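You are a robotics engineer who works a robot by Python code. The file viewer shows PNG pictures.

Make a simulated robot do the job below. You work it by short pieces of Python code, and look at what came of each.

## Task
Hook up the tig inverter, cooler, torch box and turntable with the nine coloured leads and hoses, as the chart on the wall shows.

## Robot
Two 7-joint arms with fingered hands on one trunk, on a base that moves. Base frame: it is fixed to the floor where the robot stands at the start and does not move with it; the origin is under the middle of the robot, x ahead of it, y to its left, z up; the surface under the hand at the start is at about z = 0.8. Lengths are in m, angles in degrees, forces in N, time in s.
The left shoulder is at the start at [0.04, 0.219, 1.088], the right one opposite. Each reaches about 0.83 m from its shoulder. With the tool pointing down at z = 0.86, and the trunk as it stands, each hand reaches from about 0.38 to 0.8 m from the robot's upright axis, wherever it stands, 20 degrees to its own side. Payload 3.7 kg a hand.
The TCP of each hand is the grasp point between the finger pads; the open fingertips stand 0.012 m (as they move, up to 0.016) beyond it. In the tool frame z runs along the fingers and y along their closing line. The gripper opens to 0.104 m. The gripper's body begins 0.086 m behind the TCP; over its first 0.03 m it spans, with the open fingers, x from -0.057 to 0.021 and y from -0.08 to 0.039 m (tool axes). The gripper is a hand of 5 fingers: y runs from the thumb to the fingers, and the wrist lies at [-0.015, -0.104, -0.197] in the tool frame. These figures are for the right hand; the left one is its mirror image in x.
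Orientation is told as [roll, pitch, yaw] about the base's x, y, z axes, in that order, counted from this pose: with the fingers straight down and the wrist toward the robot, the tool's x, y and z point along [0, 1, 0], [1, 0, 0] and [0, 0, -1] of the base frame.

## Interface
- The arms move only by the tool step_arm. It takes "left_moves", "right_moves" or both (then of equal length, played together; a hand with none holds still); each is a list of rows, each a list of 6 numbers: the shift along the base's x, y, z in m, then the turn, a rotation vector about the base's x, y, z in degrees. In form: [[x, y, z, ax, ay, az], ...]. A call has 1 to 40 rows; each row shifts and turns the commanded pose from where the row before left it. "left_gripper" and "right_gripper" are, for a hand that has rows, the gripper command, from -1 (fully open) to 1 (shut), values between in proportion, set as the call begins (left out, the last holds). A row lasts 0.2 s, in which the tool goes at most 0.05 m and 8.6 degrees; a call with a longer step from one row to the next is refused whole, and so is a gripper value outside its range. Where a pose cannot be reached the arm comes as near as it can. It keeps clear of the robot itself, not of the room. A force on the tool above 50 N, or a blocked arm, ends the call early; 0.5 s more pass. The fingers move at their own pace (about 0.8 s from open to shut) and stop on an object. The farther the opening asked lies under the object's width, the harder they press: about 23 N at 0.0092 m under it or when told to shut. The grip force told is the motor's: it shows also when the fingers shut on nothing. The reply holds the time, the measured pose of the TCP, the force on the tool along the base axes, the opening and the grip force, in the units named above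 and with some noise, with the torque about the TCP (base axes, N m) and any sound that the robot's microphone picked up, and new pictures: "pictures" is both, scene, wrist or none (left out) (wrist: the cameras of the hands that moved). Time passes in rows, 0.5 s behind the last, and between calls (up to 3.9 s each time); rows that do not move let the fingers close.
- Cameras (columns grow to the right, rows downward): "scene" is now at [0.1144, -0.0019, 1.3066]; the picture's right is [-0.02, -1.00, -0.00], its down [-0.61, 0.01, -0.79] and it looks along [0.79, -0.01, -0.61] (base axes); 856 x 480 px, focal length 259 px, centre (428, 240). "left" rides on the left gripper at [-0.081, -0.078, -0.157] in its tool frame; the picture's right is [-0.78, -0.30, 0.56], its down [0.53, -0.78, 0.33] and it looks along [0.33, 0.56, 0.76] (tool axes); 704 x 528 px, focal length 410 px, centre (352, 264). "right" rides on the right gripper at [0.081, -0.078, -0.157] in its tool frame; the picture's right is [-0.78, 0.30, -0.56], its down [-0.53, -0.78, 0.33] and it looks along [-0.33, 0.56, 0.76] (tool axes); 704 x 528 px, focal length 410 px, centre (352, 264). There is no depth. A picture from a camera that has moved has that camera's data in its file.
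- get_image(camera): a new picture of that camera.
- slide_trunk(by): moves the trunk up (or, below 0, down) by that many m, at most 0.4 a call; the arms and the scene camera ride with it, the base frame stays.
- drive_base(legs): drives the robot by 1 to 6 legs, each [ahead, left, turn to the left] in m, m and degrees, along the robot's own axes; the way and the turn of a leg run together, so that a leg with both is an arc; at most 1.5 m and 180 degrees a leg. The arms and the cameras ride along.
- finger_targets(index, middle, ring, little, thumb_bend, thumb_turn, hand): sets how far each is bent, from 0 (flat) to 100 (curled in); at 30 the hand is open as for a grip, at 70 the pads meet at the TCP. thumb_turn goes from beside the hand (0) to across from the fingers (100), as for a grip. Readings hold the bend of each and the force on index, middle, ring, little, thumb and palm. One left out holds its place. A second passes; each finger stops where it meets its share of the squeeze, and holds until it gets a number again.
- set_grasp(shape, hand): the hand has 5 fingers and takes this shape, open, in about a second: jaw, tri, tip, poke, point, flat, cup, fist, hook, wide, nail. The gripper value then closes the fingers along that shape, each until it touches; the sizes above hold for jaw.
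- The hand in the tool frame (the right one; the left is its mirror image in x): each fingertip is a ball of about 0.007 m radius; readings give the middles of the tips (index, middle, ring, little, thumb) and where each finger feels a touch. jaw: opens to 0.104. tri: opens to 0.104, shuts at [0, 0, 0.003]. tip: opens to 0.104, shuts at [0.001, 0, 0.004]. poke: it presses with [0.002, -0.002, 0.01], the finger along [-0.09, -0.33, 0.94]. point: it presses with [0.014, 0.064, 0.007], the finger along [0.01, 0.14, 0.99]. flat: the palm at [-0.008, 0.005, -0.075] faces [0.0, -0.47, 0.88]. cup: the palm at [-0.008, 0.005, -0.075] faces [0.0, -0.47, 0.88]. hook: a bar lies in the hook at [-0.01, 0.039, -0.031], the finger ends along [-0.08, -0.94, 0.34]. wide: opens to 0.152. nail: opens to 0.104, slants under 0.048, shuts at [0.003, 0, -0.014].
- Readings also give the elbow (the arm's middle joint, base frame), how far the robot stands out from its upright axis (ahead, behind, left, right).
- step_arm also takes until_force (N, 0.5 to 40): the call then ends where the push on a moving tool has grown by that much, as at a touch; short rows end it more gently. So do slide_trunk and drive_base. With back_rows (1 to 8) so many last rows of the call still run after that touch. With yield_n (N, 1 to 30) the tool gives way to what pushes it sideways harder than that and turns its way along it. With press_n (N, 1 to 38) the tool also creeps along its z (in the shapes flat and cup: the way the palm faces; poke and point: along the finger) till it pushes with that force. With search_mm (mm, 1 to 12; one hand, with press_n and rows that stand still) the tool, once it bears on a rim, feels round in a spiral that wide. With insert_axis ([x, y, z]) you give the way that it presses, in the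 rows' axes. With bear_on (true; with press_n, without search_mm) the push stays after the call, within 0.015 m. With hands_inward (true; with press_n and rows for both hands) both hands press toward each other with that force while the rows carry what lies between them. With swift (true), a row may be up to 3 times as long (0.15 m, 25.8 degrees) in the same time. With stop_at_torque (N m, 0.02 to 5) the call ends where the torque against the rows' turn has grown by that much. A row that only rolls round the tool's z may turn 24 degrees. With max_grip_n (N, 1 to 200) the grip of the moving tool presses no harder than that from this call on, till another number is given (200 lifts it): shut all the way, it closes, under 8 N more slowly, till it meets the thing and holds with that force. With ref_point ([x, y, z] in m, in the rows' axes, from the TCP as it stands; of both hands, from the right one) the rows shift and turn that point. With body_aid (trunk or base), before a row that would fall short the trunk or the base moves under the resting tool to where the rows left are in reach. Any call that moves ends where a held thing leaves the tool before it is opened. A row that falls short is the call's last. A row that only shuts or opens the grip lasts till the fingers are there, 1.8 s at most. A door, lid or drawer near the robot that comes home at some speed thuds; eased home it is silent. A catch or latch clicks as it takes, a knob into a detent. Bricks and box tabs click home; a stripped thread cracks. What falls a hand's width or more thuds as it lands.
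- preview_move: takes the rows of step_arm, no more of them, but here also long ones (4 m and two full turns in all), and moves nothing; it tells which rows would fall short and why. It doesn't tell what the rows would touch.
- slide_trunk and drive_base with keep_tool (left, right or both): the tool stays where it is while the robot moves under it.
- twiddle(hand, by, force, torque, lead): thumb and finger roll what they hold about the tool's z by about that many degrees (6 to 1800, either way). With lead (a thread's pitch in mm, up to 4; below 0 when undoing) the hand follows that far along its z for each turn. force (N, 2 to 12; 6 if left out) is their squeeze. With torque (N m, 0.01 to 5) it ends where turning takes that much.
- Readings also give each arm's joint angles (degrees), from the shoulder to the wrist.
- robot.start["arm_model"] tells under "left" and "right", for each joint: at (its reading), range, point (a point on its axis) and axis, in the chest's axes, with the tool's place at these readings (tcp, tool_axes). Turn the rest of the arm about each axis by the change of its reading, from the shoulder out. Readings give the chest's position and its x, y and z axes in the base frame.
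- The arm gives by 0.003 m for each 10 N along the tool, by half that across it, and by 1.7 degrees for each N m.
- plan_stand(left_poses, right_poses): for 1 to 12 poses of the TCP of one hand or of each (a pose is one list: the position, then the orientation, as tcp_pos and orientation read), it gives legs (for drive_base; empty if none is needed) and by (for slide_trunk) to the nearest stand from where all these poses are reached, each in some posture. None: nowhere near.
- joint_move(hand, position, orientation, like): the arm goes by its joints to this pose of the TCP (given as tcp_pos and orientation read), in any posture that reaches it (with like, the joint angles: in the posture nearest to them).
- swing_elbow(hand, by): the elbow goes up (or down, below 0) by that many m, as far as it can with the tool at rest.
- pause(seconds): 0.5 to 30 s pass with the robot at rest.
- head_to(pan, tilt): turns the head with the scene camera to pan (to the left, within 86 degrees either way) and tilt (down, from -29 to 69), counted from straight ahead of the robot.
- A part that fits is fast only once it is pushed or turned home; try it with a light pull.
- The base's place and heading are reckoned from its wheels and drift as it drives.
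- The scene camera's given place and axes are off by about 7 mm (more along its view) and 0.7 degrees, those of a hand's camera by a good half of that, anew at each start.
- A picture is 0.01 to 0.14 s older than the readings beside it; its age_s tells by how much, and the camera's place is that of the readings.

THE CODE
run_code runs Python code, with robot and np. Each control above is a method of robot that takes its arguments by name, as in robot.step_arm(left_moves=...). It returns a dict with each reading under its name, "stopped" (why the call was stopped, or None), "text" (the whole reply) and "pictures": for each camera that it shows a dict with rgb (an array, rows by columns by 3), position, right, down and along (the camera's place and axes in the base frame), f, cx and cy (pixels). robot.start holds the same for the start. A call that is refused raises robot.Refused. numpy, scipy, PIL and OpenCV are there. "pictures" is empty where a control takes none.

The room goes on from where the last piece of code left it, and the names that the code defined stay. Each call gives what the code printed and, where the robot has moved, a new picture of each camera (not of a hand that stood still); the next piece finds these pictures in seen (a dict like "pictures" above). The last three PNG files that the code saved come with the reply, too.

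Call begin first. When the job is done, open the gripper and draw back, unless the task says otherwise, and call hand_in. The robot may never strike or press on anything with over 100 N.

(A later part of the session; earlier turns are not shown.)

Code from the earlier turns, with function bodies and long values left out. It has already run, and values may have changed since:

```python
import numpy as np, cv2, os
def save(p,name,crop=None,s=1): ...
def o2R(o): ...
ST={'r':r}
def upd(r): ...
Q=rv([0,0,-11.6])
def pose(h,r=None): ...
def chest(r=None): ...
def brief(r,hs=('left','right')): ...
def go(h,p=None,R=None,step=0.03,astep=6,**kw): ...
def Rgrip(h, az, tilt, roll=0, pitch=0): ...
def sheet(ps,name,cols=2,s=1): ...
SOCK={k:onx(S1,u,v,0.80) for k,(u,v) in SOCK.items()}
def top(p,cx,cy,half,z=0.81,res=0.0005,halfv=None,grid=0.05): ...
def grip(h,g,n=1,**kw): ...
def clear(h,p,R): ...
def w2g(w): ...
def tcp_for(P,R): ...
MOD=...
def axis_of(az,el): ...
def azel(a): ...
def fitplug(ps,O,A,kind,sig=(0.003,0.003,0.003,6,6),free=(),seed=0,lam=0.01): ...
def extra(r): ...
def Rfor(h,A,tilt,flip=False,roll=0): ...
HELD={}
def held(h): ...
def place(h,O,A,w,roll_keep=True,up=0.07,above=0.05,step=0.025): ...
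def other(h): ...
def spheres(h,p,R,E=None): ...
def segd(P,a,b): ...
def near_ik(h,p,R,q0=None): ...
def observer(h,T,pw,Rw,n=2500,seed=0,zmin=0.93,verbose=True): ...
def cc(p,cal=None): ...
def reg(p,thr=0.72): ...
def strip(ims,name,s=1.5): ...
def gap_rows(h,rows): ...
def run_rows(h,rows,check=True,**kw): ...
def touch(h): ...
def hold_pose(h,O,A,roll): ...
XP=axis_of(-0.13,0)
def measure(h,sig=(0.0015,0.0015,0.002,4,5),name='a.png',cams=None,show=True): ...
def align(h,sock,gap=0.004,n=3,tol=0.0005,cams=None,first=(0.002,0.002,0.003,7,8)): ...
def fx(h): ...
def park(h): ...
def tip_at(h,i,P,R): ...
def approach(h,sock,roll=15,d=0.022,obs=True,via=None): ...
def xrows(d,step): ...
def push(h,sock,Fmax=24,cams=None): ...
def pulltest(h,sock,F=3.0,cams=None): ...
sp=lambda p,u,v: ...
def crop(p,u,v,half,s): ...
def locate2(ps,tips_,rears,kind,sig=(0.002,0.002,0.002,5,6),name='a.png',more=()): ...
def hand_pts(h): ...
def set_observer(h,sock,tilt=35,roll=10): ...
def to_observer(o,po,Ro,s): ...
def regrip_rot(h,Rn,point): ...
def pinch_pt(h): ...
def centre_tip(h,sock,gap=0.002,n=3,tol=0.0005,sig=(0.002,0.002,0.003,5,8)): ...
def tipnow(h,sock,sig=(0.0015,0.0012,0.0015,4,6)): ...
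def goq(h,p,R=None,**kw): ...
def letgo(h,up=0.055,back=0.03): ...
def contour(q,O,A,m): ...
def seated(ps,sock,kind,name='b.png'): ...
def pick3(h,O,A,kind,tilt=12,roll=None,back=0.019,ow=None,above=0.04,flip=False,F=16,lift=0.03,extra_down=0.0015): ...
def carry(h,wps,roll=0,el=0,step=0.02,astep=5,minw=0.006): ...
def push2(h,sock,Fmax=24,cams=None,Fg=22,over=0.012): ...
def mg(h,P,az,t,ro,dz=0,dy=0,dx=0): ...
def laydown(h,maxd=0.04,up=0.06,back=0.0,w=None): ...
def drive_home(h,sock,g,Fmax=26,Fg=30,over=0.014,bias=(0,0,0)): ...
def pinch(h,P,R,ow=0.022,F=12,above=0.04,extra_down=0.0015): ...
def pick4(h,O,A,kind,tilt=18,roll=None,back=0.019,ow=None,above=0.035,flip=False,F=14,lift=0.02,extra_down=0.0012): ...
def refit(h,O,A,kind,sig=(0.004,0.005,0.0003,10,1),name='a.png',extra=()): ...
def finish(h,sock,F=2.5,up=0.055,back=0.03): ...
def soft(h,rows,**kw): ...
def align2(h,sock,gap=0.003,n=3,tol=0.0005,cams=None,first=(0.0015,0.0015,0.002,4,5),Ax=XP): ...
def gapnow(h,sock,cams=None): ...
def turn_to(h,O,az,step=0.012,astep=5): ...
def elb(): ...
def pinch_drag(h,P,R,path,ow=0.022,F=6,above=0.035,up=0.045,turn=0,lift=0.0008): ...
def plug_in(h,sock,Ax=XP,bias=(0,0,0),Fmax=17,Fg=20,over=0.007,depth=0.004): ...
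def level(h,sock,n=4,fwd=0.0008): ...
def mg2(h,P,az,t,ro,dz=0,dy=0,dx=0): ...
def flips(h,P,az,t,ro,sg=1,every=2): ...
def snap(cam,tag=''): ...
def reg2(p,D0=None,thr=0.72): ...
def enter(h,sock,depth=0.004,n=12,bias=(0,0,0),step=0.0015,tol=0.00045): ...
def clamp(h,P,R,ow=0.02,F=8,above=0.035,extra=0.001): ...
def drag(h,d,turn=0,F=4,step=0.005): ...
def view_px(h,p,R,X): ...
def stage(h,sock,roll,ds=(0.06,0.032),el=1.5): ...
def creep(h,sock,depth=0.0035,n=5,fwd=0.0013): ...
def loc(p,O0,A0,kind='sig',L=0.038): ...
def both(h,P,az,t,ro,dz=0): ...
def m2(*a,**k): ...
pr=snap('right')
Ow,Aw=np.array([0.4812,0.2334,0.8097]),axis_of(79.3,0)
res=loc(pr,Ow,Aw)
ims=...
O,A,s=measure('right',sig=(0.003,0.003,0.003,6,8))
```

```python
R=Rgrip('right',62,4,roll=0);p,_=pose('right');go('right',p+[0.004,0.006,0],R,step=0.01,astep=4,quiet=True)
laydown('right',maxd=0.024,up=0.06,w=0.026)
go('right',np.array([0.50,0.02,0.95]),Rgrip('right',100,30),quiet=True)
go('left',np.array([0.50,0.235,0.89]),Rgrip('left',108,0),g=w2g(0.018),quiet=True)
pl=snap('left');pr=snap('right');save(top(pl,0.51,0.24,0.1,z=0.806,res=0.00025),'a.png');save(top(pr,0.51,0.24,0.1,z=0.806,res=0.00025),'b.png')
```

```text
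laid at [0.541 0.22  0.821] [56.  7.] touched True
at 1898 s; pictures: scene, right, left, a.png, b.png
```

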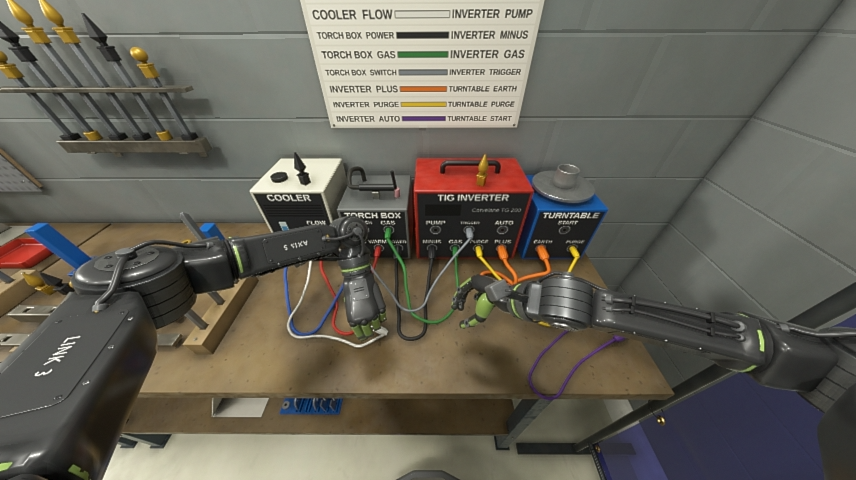

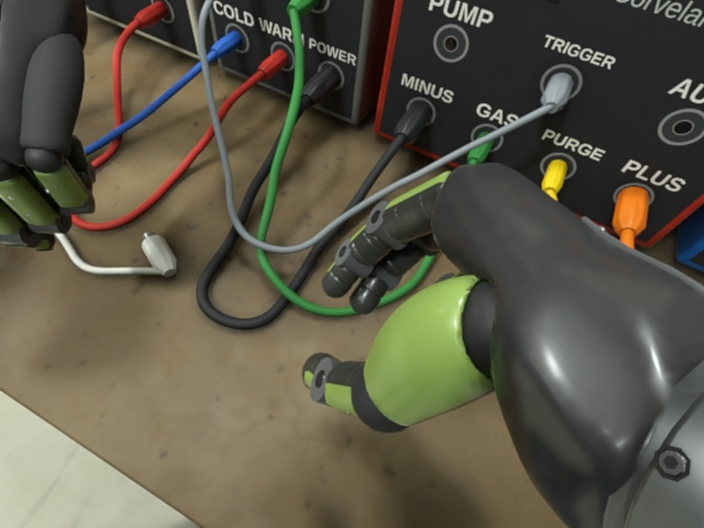

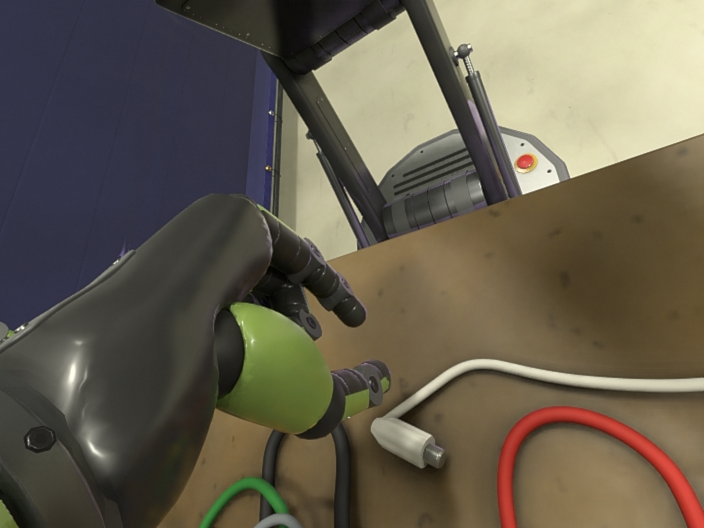

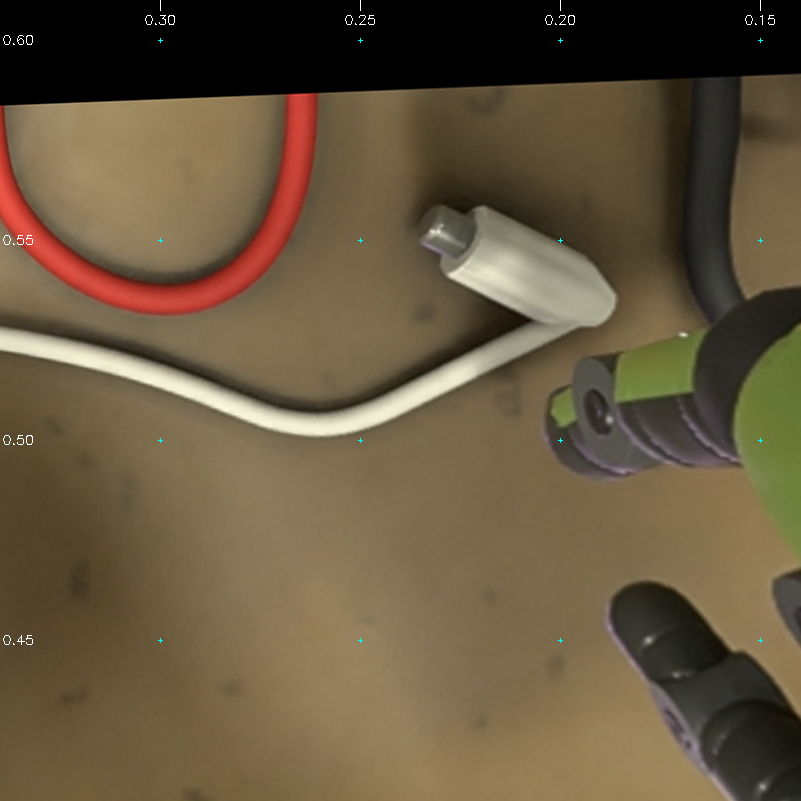

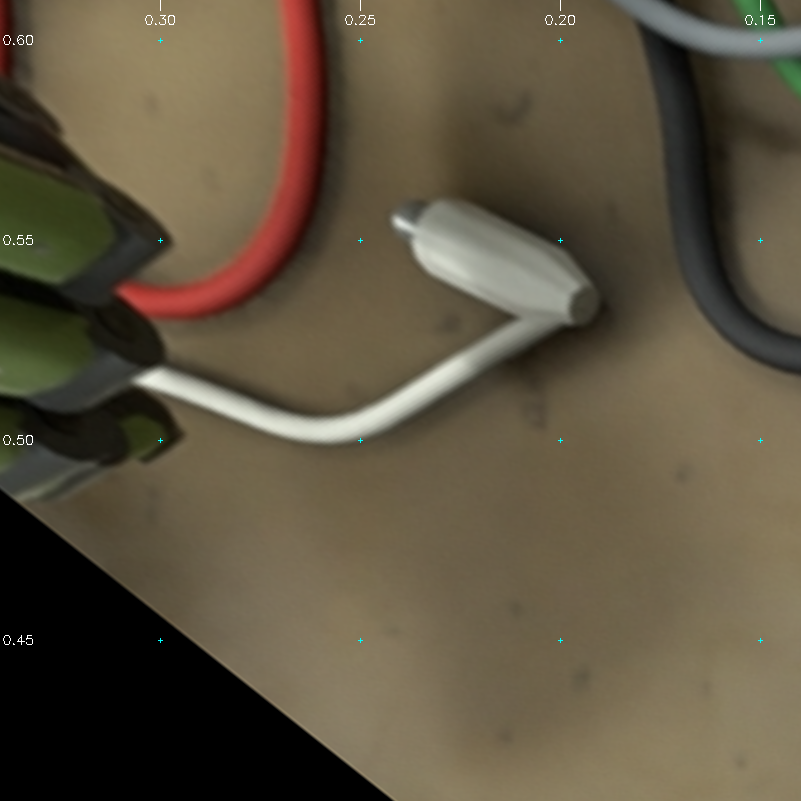

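```python
T0=np.array([0.534,0.192]);L=0.055
pt=lambda a:T0+L*np.array([np.cos(np.radians(a)),np.sin(np.radians(a))])
print(pt(116),[m2('left',np.array([*pt(a),0.8075]),a,0,0) for a in (116,146,176)])
clamp('left',pt(116)+[-0.001,-0.0005],Rgrip('left',116,0),ow=0.018,F=8)
drag('left',(0,0,0.002),F=4)
ims=[]
for a in (116,136,156):
    drag('left',pt(a+20)-pt(a),turn=20,F=4,step=0.004)
    ims.append(top(snap('right'),0.51,0.22,0.1,z=0.806,res=0.0004))
ims.append(top(snap('left'),0.51,0.22,0.1,z=0.806,res=0.0004))
sheet(ims,'a.png',2)
```

```text
[0.5099 0.2414] [(35, 35), (46, 46), (48, 47)]
   down [0.6 0.7 2.6] [-0.6  0.8  2.8][-0.8 -0.4  3.8]   t=1904 open 0.0 T(2N)[-3, -12, 13]
   at [0.509 0.241 0.813] F [ 0.4 -0.6  0.1] None   t=1904 open 0.0 
   at [0.494 0.228 0.813] F [ 0.2  0.4 -0.1] None   t=1906 open 0.0 
   at [0.484 0.214 0.814] F [-0.3  0.4  0.3] None   t=1908 open 0.0 
   at [0.479 0.196 0.814] F [ 1.1  0.4 -0.4] None   t=1909 open 0.0
at 1909 s; pictures: scene, left, a.png
```

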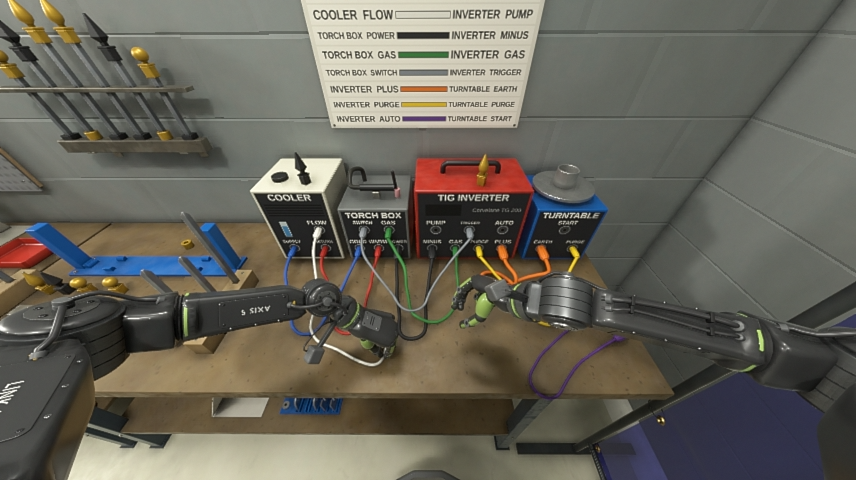

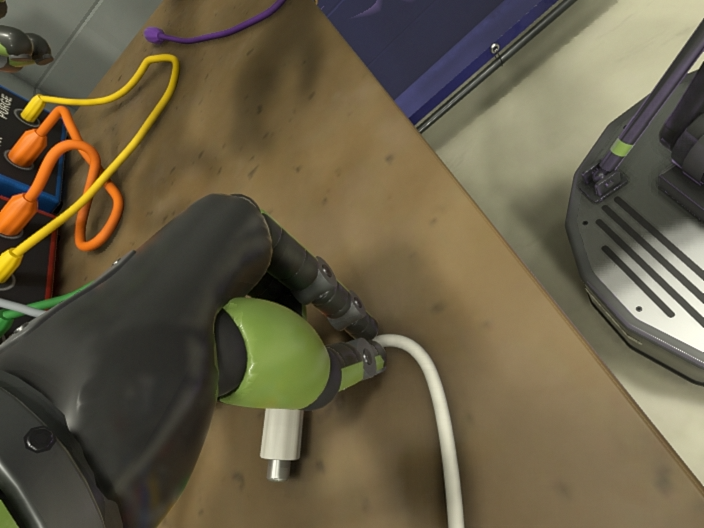

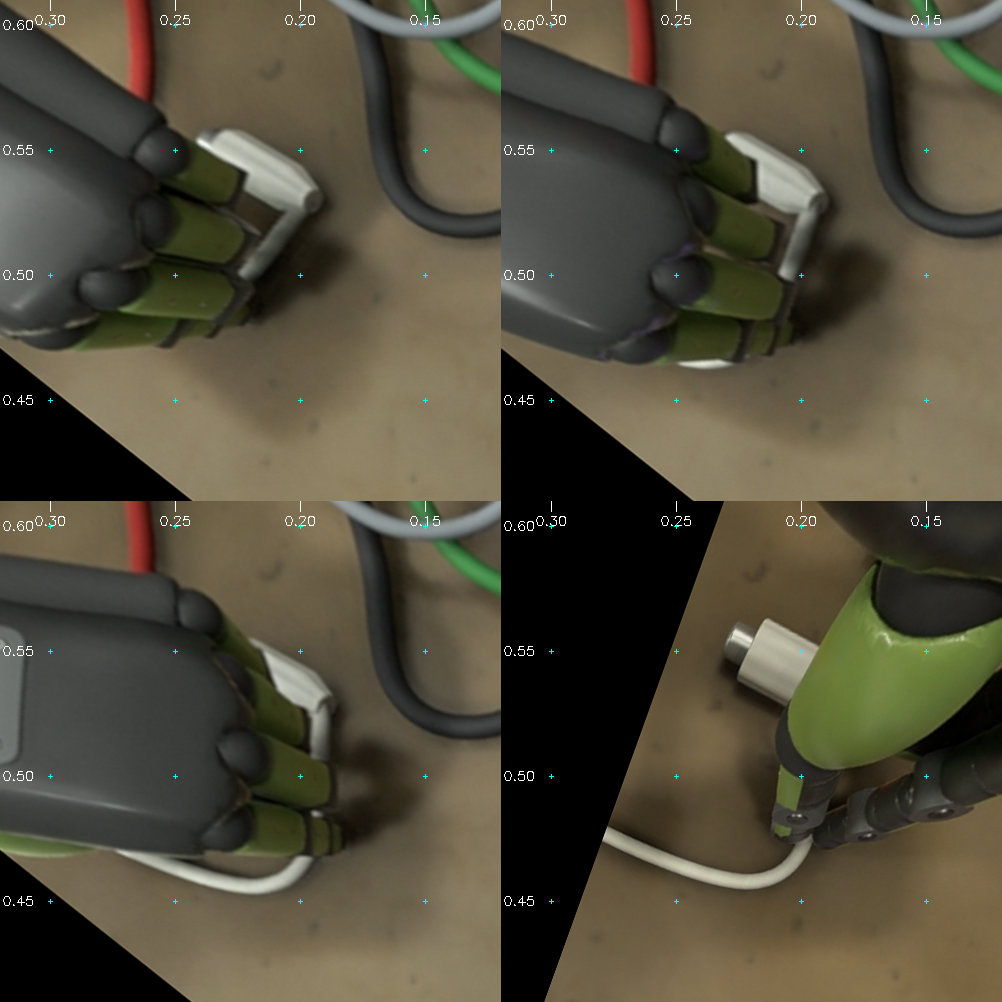

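```python
drag('left',(0.0,0.006,-0.001),F=4)
soft('left',[[0]*6]*4,g=w2g(0.012));soft('left',[[0]*6]*3,g=w2g(0.022))
p,R=pose('left');go('left',p+[0,0,0.06],R,step=0.012,quiet=True)
go('left',np.array([0.47,0.42,0.97]),Rgrip('left',165,-20),quiet=True)
R=Rgrip('right',62,22);go('right',np.array([0.515,0.17,0.885]),R,g=w2g(0.026),quiet=True)
pr=snap('right');save(top(pr,0.52,0.22,0.1,z=0.806,res=0.00025),'b.png')
```

```text
at [0.479 0.201 0.814] F [-0.5  0.5  1.5] None   t=1910 open 0.0
at 1918 s; pictures: scene, right, left, b.png
```

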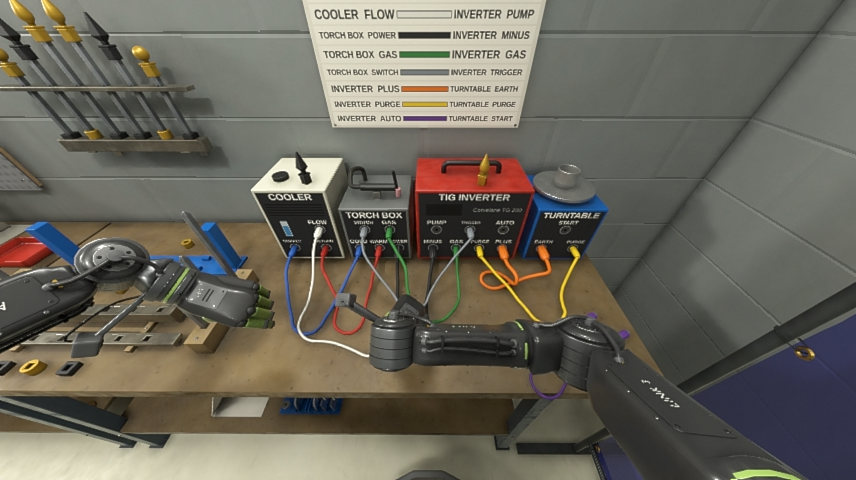

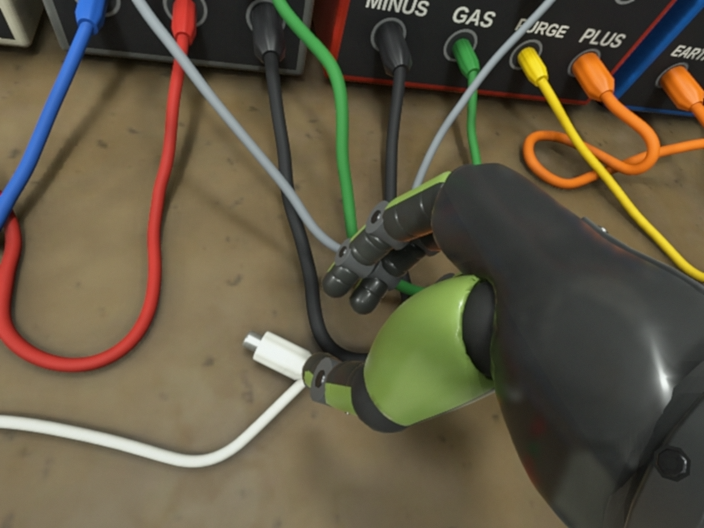

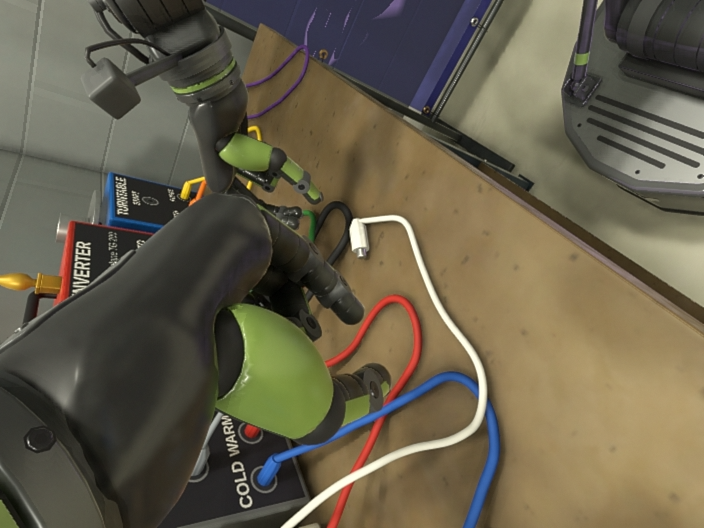

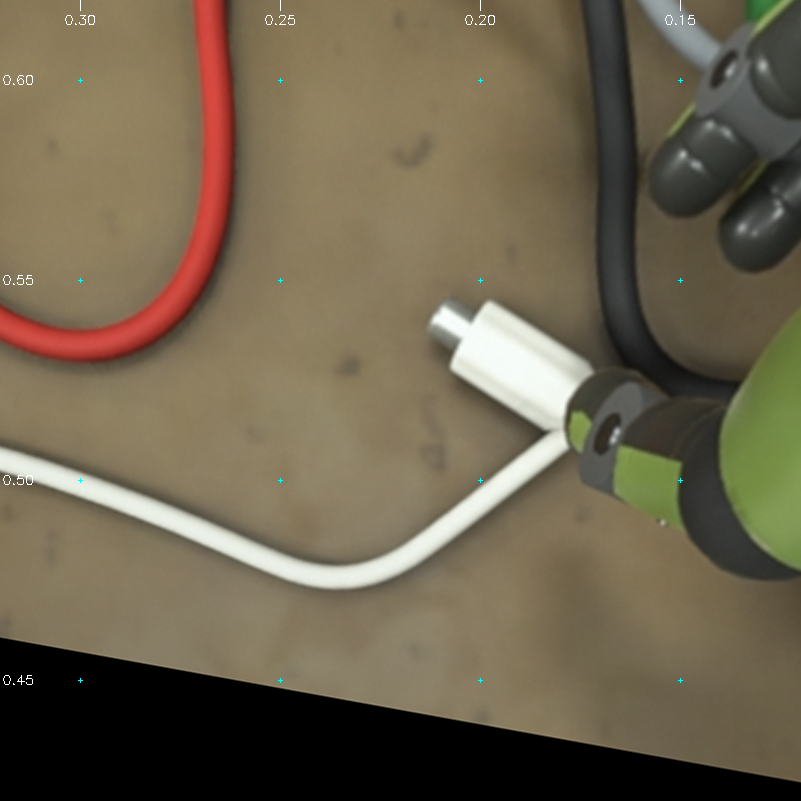

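```python
def pick5(h,O,A,kind,tilt=22,roll=None,back=0.0175,ow=0.026,above=0.035,F=14,lift=0.02,off=(0,0),flip=False):
    m=MOD[kind];G=np.asarray(O)-back*np.asarray(A);t=np.radians(abs(tilt))
    if roll is None: roll=-np.degrees(np.arcsin((9*np.sin(t)+1.0*np.cos(t))/(2*(m['rb']*1000+8.5))))
    R=Rfor(h,A,tilt,flip,roll);T=tcp_for(G,R);off=np.array([off[0],off[1],0.]);T1=T+off
    goq(h,T1+[0,0,above],R,g=w2g(ow),quiet=True);go(h,T1+[0,0,0.016],R,step=0.02,quiet=True)
    def centre(Tz):
        upd(robot.pause(seconds=0.5));f=np.array(ST['r'][h+'_fingertips']);ym=((f[0,1]+f[1,1])/2+f[4,1])/2
        e=Tz-R[:,1]*ym-pose(h)[0];e[2]=0;return e
    for i in range(2):
        e=centre(T1)
        if np.linalg.norm(e)<0.0012:break
        run_rows(h,[list(e)+[0,0,0]],check=False,quiet=True)
    dz=lambda:((pose(h)[0]-T)*1000).round(1)
    if np.linalg.norm(off)>0:
        d=pose(h)[0][2]-T[2]-0.004;n=int(d/0.003)+1
        r=run_rows(h,[[0,0,-d/n,0,0,0]]*n,until_force=3,check=False,quiet=True);print('   pre',dz(),bool(r['stopped']),end='')
        e=centre(T);n=int(np.linalg.norm(e)/0.003)+1
        r=run_rows(h,[list(e/n)+[0,0,0]]*n+[[0]*6],check=False,quiet=True);print(' slid',dz(),(Q.T@r[h+'_ft_force']).round(1))
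        HELD['pre']=snap(h)
    d=pose(h)[0][2]-T[2]+0.001;n=int(d/0.002)+1
    r=run_rows(h,[[0,0,-d/n,0,0,0]]*n,until_force=3,check=False,quiet=True)
    print('   roll %.0f'%roll,'down',dz(),'touched',bool(r['stopped']),end='')
    r=soft(h,[[0]*6]*4,g=w2g(2*m['rb']+0.0025),max_grip_n=6)
    F_=(Q.T@r[h+'_ft_force'])[2]
    if F_<2.5: r=soft(h,[[0,0,-min((2.5-F_)*0.0004+0.0003,0.0012),0,0,0],[0]*6,[0]*6])
    print('  half',dz(),'Fz %.1f'%(Q.T@r[h+'_ft_force'])[2],'open',r[h+'_opening'])
    r=grip(h,1.0,n=5,max_grip_n=F,quiet=True);print('   shut',dz(),'F',np.round(Q.T@r[h+'_ft_force'],1),end='');touch(h)
    p,Rm=pose(h);HELD[h]=dict(O=Rm.T@(np.asarray(O)-p),A=Rm.T@np.asarray(A),kind=kind)
    run_rows(h,[[0,0,0.003,0,0,0]]*3+[[0]*6]*2,check=False,quiet=True);touch(h)
    if lift: run_rows(h,[[0,0,lift/3,0,0,0]]*3,quiet=True);touch(h)
    if ST['r'][h+'_opening']<0.004: raise RuntimeError('lost it')
pl=snap('left')
O,A,m,s=fitplug([pr,pl],np.array([0.535,0.203,0.8097]),axis_of(60,0),'sig',sig=(0.003,0.003,0.001,6,3));print(O,azel(A),s)
res=loc(pr,O,A)
O,A=res;print(near_ik('right',tcp_for(O-0.0175*A,Rfor('right',A,22,False,-7)),Rfor('right',A,22,False,-7)))
```

```text
[0.5351 0.2029 0.81  ] (np.float64(57.44017932471419), np.float64(-0.13411099194635007)) 0.614
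plug [0.535  0.2027 0.8097] [56.8 -0.1] score 0.561
(np.float64(21.6728265360438), array([  58.2907,   -1.3272, -103.5516,   87.2709,   11.8324,  -93.3096,  139.323 ]), array([ 0.3855, -0.1014,  1.049 ]))
at 1918 s; pictures: a.png
```

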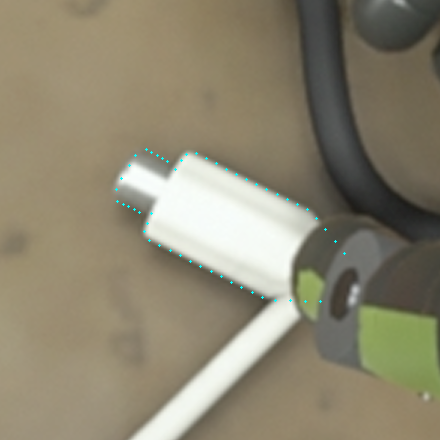

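```python
pick5('right',O,A,'sig',tilt=22,back=0.017,ow=0.026,F=14,lift=0.015,off=0.012*A[:2])
measure('right',sig=(0.003,0.002,0.003,6,8));print(HELD['right']['O'],HELD['right']['A'],held('right'))
save(HELD['pre'],'b.png')
```

```text
pre [5.4 9.2 4.2] False slid [0.8 0.1 4.7] [0.3 0.9 0.6]
   roll -7 down [1.1 0.9 4.2] touched True  half [0.3 0.7 2.5] Fz 1.1 open 0.0238
   shut [0.1 0.9 2.7] F [-0.3  0.3  2.3]   t=1930 open 10.1 I(6N)[8, 9, 6] M(7N)[-8, 8, 4] T(14N)[0, -10, 4]
   t=1931 open 9.4 I(4N)[8, 8, 7] M(6N)[-8, 8, 4] T(10N)[0, -10, 5]
   t=1932 open 9.4 I(4N)[8, 7, 8] M(6N)[-8, 8, 4] T(10N)[0, -11, 4]
[ 0.0146 -0.0027  0.0115] [ 0.9391 -0.0546  0.3393] (array([0.533 , 0.2051, 0.8324]), array([0.5037, 0.8634, 0.027 ]))
at 1932 s; pictures: scene, right, a.png, b.png
```

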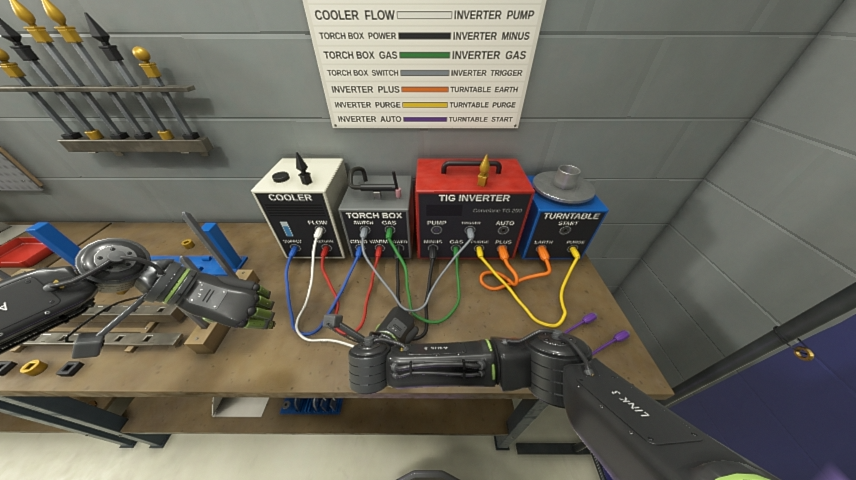

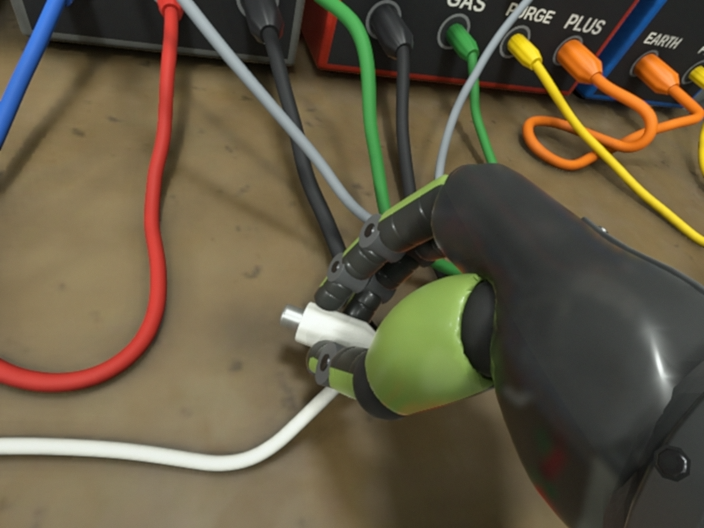

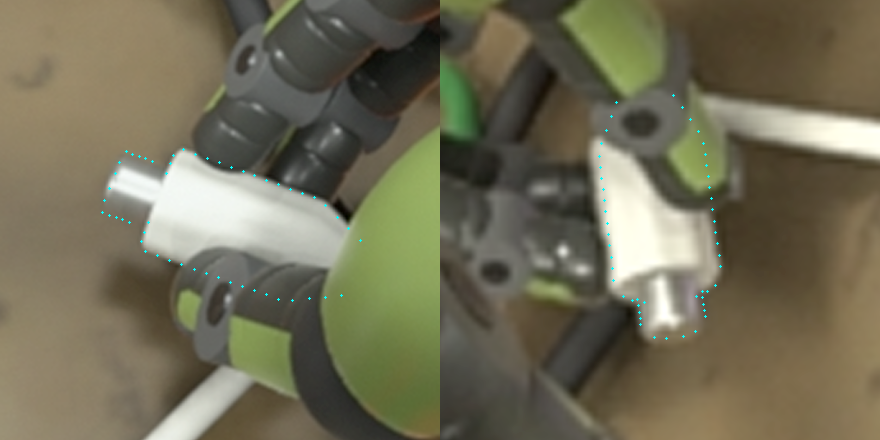

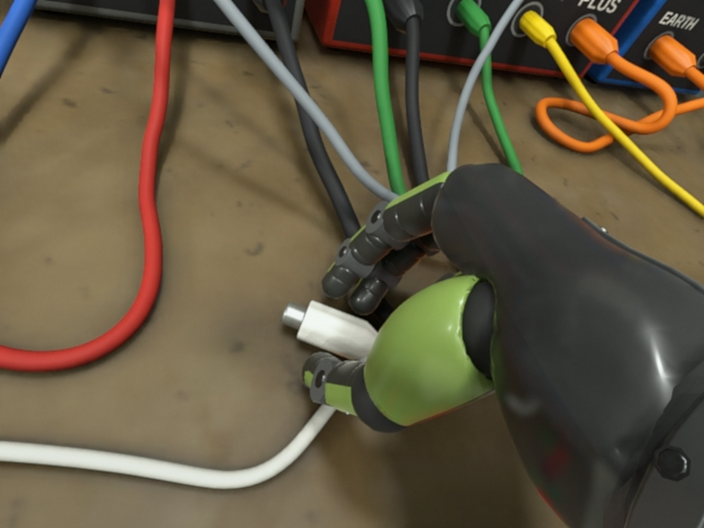

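```python
def reseat(h,F=14,Fz=4.0,lift=0.015):
    m=MOD[HELD[h]['kind']];O,A=held(h);d=O[2]-(0.8+m['rb'])+0.003;n=int(d/0.003)+1
    r=run_rows(h,[[0,0,-d/n,0,0,0]]*n,until_force=2.5,check=False,quiet=True);print('   z',held(h)[0].round(4),bool(r['stopped']),end='')
    r=soft(h,[[0]*6]*4,g=w2g(2*m['rb']+0.003),max_grip_n=6)
    for i in range(3):
        F_=(Q.T@r[h+'_ft_force'])[2];print(' Fz %.1f'%F_,round(pose(h)[0][2],4),end='')
        if F_>Fz-1:break
        r=soft(h,[[0,0,-min((Fz-F_)*0.0003+0.0002,0.0012),0,0,0],[0]*6,[0]*6])
    r=grip(h,1.0,n=5,max_grip_n=F,quiet=True);print('\n   shut',np.round(Q.T@r[h+'_ft_force'],1),round(pose(h)[0][2],4),end='');touch(h)
    run_rows(h,[[0,0,0.003,0,0,0]]*3+[[0]*6]*2,check=False,quiet=True);touch(h)
    if lift: run_rows(h,[[0,0,lift/3,0,0,0]]*3,quiet=True);touch(h)
p,R=pose('right');go('right',p+[-0.012,0.014,-0.008],R,step=0.008,quiet=True)
reseat('right')
measure('right',sig=(0.003,0.002,0.003,6,8));print(HELD['right']['O'],HELD['right']['A'],held('right'))
```

```text
z [0.5217 0.218  0.8113] True Fz 0.4 0.8164 Fz 0.8 0.8157 Fz 3.1 0.8154
   shut [ 0.5 -0.4  3.1] 0.8152   t=1939 open 12.7 I(6N)[8, 9, 6] M(7N)[-8, 9, 4] T(14N)[0, -10, 4]
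   t=1941 open 11.8 I(5N)[7, 9, 7] M(7N)[-7, 9, 4] T(12N)[1, -10, 2]
   t=1942 open 11.8 I(5N)[8, 8, 6] M(6N)[-8, 8, 3] T(12N)[0, -10, 3]
[ 0.0144 -0.0001  0.0113] [ 0.9688 -0.0429  0.2439] (array([0.5229, 0.2164, 0.8312]), array([0.4993, 0.857 , 0.1273]))
at 1942 s; pictures: scene, right, a.png
```

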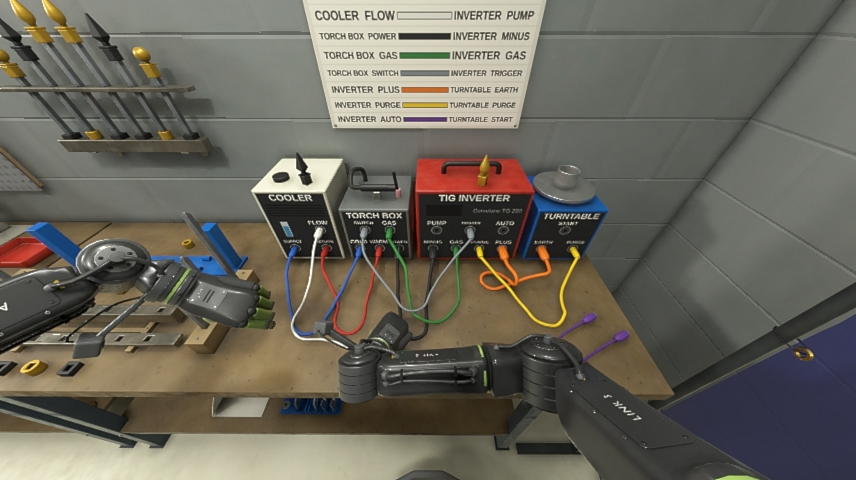

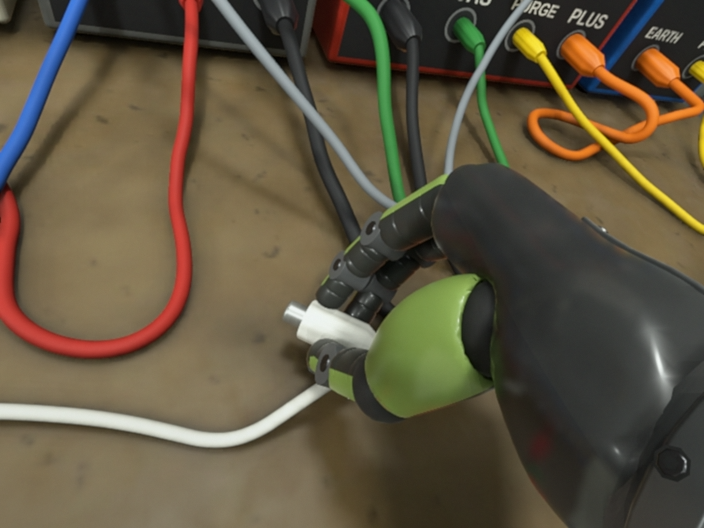

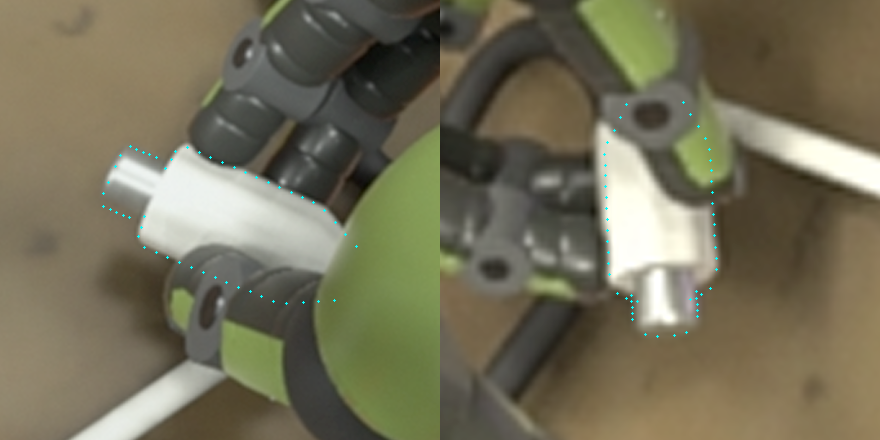

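```python
print([(ro,round(near_ik('right',*hold_pose('right',SOCK['PUMP'],XP,ro))[0])) for ro in (20,25,30)],clear('right',*hold_pose('right',SOCK['PUMP']+0.003*XP,XP,28))[:4])
carry('right',[(0.512,0.20,0.88,58,6)],roll=0)
carry('right',[(0.53,0.165,0.945,46,4)],roll=10)
carry('right',[(0.60,0.11,0.96,25,2)],roll=20)
carry('right',[(0.665,0.075,0.95,8),(0.705,0.067,0.937,0)],roll=27)
brief(ST['r'])
pw,Rw=hold_pose('right',SOCK['PUMP']-0.03*XP,XP,27);_,qw,Ew=near_ik('right',pw,Rw);C,Rs=spheres('right',pw,Rw,Ew)
for y in (0.27,0.29,0.305):
    p=np.array([0.712,y,1.0]);Rr=o2R([28,-52,-88]);m,q,E=near_ik('left',p,Rr);C2,R2=spheres('left',p,Rr,E)
    print(y,round(m),view_px('left',p,Rr,SOCK['PUMP']),clear('left',p,Rr)[:2],(np.linalg.norm(C[:,None]-C2[None],axis=2)-Rs[:,None]-R2[None]).min())
save(snap('scene'),'a.png',s=1.5)
```

```text
[(20, -99), (25, -99), (30, -99)] [(np.float64(0.0026), 'thenar', 'inverter'), (np.float64(0.0047), 'thenar', 'inverter'), (np.float64(0.0081), 'index', 'inverter'), (np.float64(0.0082), 'palm', 'inverter')]
  at [0.512 0.2   0.88 ] 58 F [0.1 0.4 0. ]   t=1943 open 11.8 I(5N)[9, 9, 7] M(7N)[-8, 8, 4] T(12N)[0, -9, 4]
  at [0.53  0.165 0.945] 46 F [-0.2 -0.1 -0.9]   t=1944 open 11.8 I(5N)[8, 9, 8] M(7N)[-7, 8, 4] T(12N)[0, -10, 3]
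  at [0.6  0.11 0.96] 25 F [-1.1  0.2 -0.7]   t=1945 open 11.8 I(5N)[8, 8, 6] M(7N)[-8, 8, 4] T(12N)[0, -10, 3]
  at [0.665 0.075 0.95 ] 8 F [-0.2 -0.5 -0.1]   t=1947 open 11.7 I(5N)[8, 7, 7] M(7N)[-9, 8, 4] T(12N)[-1, -10, 3]
  at [0.705 0.067 0.937] 0 F [-0.9  0.3 -0.1]   t=1948 open 11.7 I(5N)[8, 9, 5] M(7N)[-8, 9, 4] T(12N)[0, -10, 3]
left pos [0.4702 0.4189 0.9698] ori [  19.8   -0.5 -104.8] F [-0.2  0.4  0.3] T [ 0.    0.03 -0.02] open 0.0236 gf 0.0 elb [0.17 0.62 1.21] q [79, 84, -89, 106, -54, 62, 77]
right pos [0.6867 0.0646 0.9428] ori [ 12.5  26.8 -92.5] F [-0.9  0.3 -0.1] T [-0.02  0.02  0.01] open 0.0117 gf 14.4 elb [ 0.42 -0.14  1.14] q [74, 5, -71, 59, 53, -98, 147]
0.27 50 ((np.float64(479.40848009340374), np.float64(298.32432328155517)), np.float64(0.4060968076119069)) [(np.float64(0.0702), 'curl', 'torchbox'), (np.float64(0.0729), 'curl', 'torchbox')] 0.14996965191784892
0.29 47 ((np.float64(485.15737395641395), np.float64(287.5163187656236)), np.float64(0.4223939083951963)) [(np.float64(0.0702), 'curl', 'torchbox'), (np.float64(0.0704), 'curl', 'cooler')] 0.16740631522552557
0.305 45 ((np.float64(489.20226425148724), np.float64(279.91186587132233)), np.float64(0.43482436566242033)) [(np.float64(0.0562), 'wrist', 'rods'), (np.float64(0.0628), 'curl', 'cooler')] 0.18073115645458132
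at 1948 s; pictures: scene, right, a.png
```

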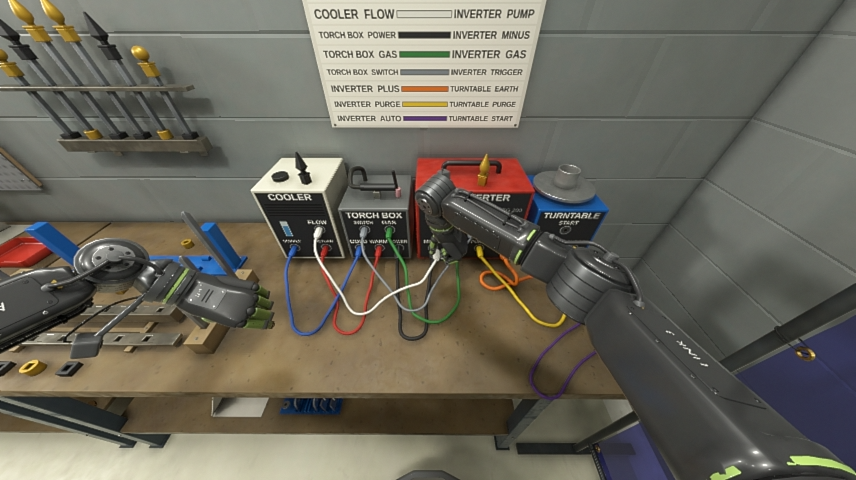

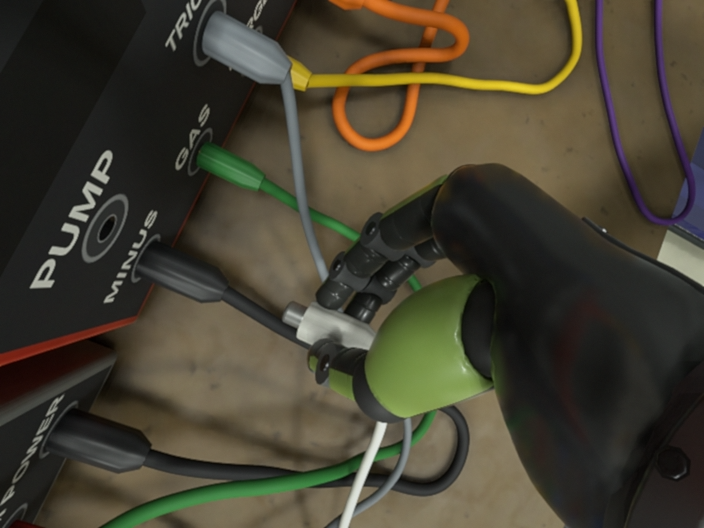

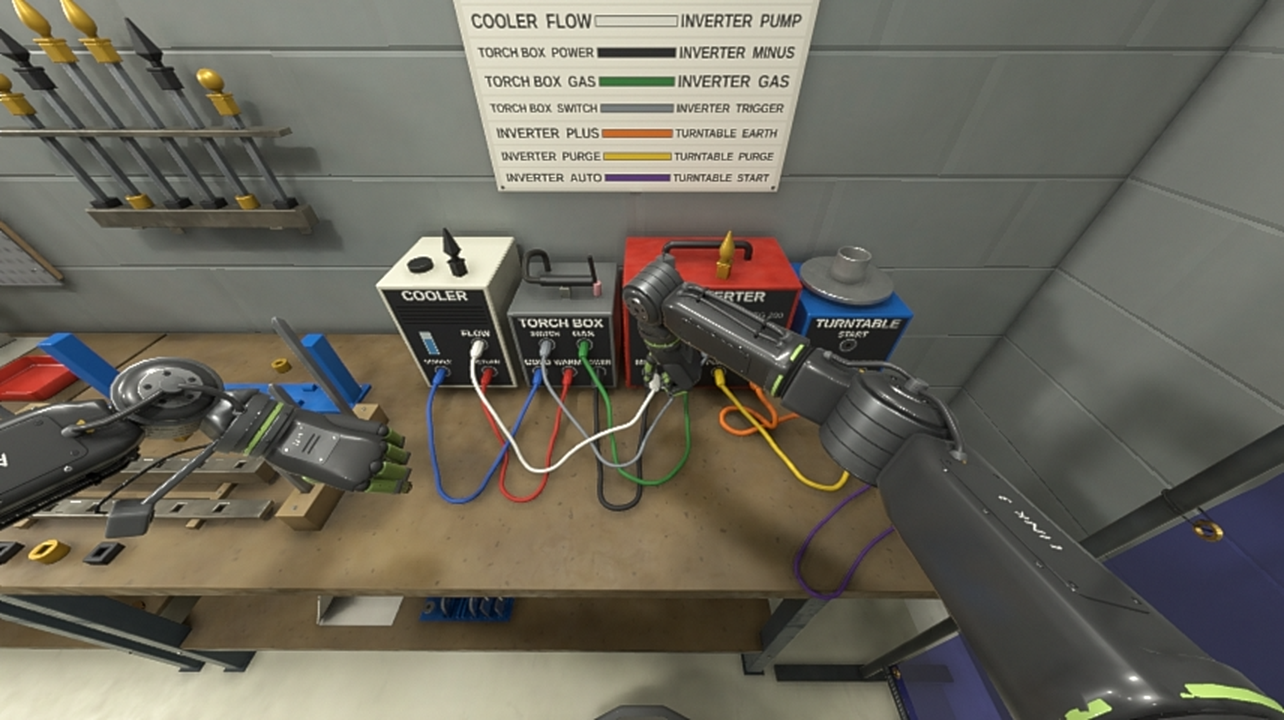

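```python
go('left',np.array([0.56,0.36,1.06]),o2R([15,-25,-100]),quiet=True)
go('left',np.array([0.70,0.25,1.0]),o2R([28,-52,-92]),quiet=True)
O,A,s=measure('right',sig=(0.003,0.003,0.003,6,10));print(O,azel(A),s,HELD['right']['O'],HELD['right']['A'])
print([(ro,round(near_ik('right',*hold_pose('right',SOCK['PUMP'],XP,ro))[0])) for ro in (20,25,30,35)],clear('right',*hold_pose('right',SOCK['PUMP']+0.003*XP,XP,28))[:4])
print(chest()[0])
for t in (15,20,25,30):
    print(t,[(dz,[m2('right',SOCK['PUMP']-[0.014,0,0],0,t,ro,dz=dz)[0] for ro in (25,30,35)]) for dz in (0,-0.05,-0.1)])
```

```text
[0.7032 0.0688 0.9322] (np.float64(-0.34671322055738496), np.float64(-14.879415177015144)) 0.503 [ 0.0117 -0.0007  0.0144] [0.8897 0.0834 0.4488]
[(20, 17), (25, 21), (30, 25), (35, 27)] [(np.float64(0.0103), 'index', 'inverter'), (np.float64(0.0185), 'thenar', 'inverter'), (np.float64(0.0221), 'palm', 'inverter'), (np.float64(0.0258), 'thenar', 'inverter')]
[0.0838 0.0908 1.2193]
15 [(0, [-99, -99, -99]), (-0.05, [-99, -99, -99]), (-0.1, [-99, -99, -99])]
20 [(0, [-99, -99, 15]), (-0.05, [-99, 12, 18]), (-0.1, [-99, 12, 18])]
25 [(0, [12, 17, 21]), (-0.05, [15, 19, 23]), (-0.1, [15, 19, 23])]
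30 [(0, [17, 21, 23]), (-0.05, [19, 22, 23]), (-0.1, [19, 22, 23])]
at 1951 s; pictures: scene, left, a.png
```

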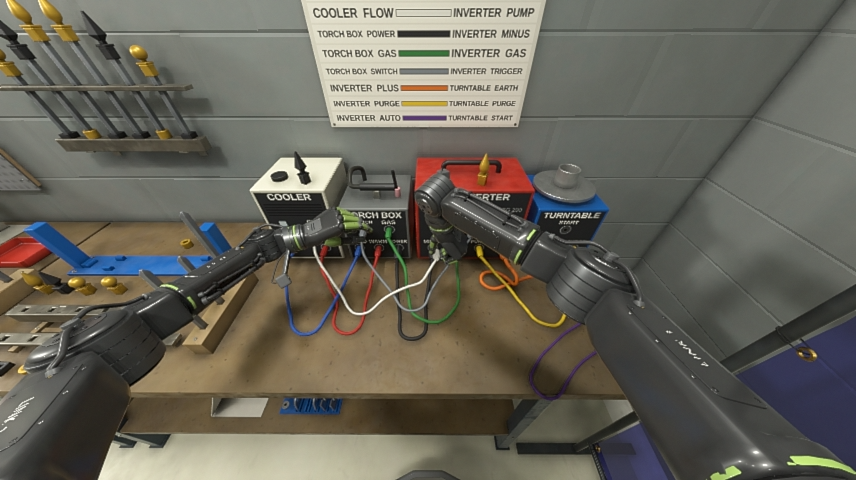

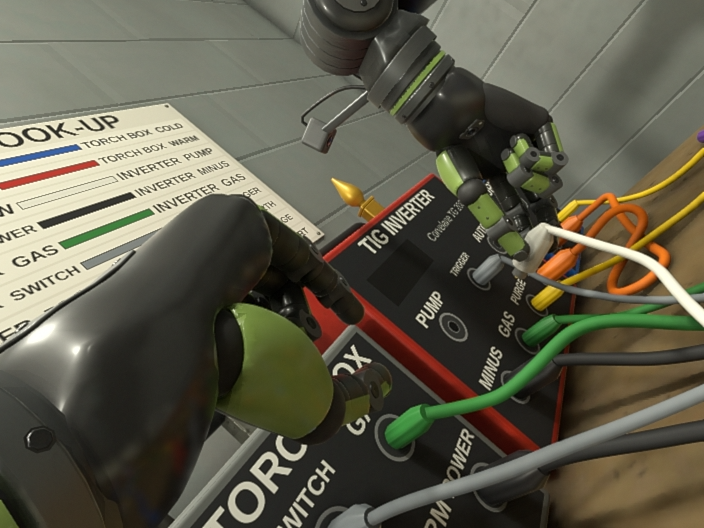

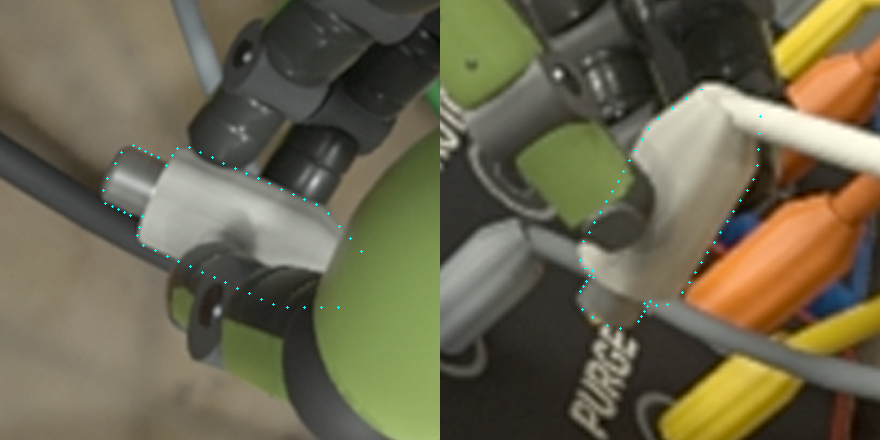

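```python
go('left',np.array([0.712,0.265,1.0]),o2R([28,-52,-90]),quiet=True)
c=stage('right','PUMP',24)
print((Q.T@ST['r']['right_ft_force']).round(1))
```

```text
sock-tip mm [52.1 -1.4 -1.5] [2.3 1.5] 0.504
    [(['PUMP', 'IGAS'], array([ 1.1,  0.1, -0.3,  0. ,  0.9,  0.2])), (['PUMP'], array([ 0.5, -0.8,  0.1,  0.6,  0.1, -0.2]))]
   sock-tip mm [23.   0.4  0.5] [-1.9  1.3] 0.536
    [(['PUMP', 'IGAS'], array([ 1.7,  0.3, -0. ,  0.1,  0.9, -0.1])), (['PUMP'], array([ 0.5, -0.8,  0.1,  0.6,  0. , -0.2]))]
   t=1956 open 11.8 I(5N)[9, 7, 6] M(7N)[-8, 8, 4] T(13N)[-1, -9, 2]
   in hand [ 0.0115 -0.0005  0.0131] [0.8868 0.0778 0.4556]
    [(np.float64(0.01), 'index', 'inverter'), (np.float64(0.0179), 'thenar', 'inverter'), (np.float64(0.022), 'palm', 'inverter')]
[-0.6  0.2  0. ]
at 1956 s; pictures: scene, right, left, a.png
```

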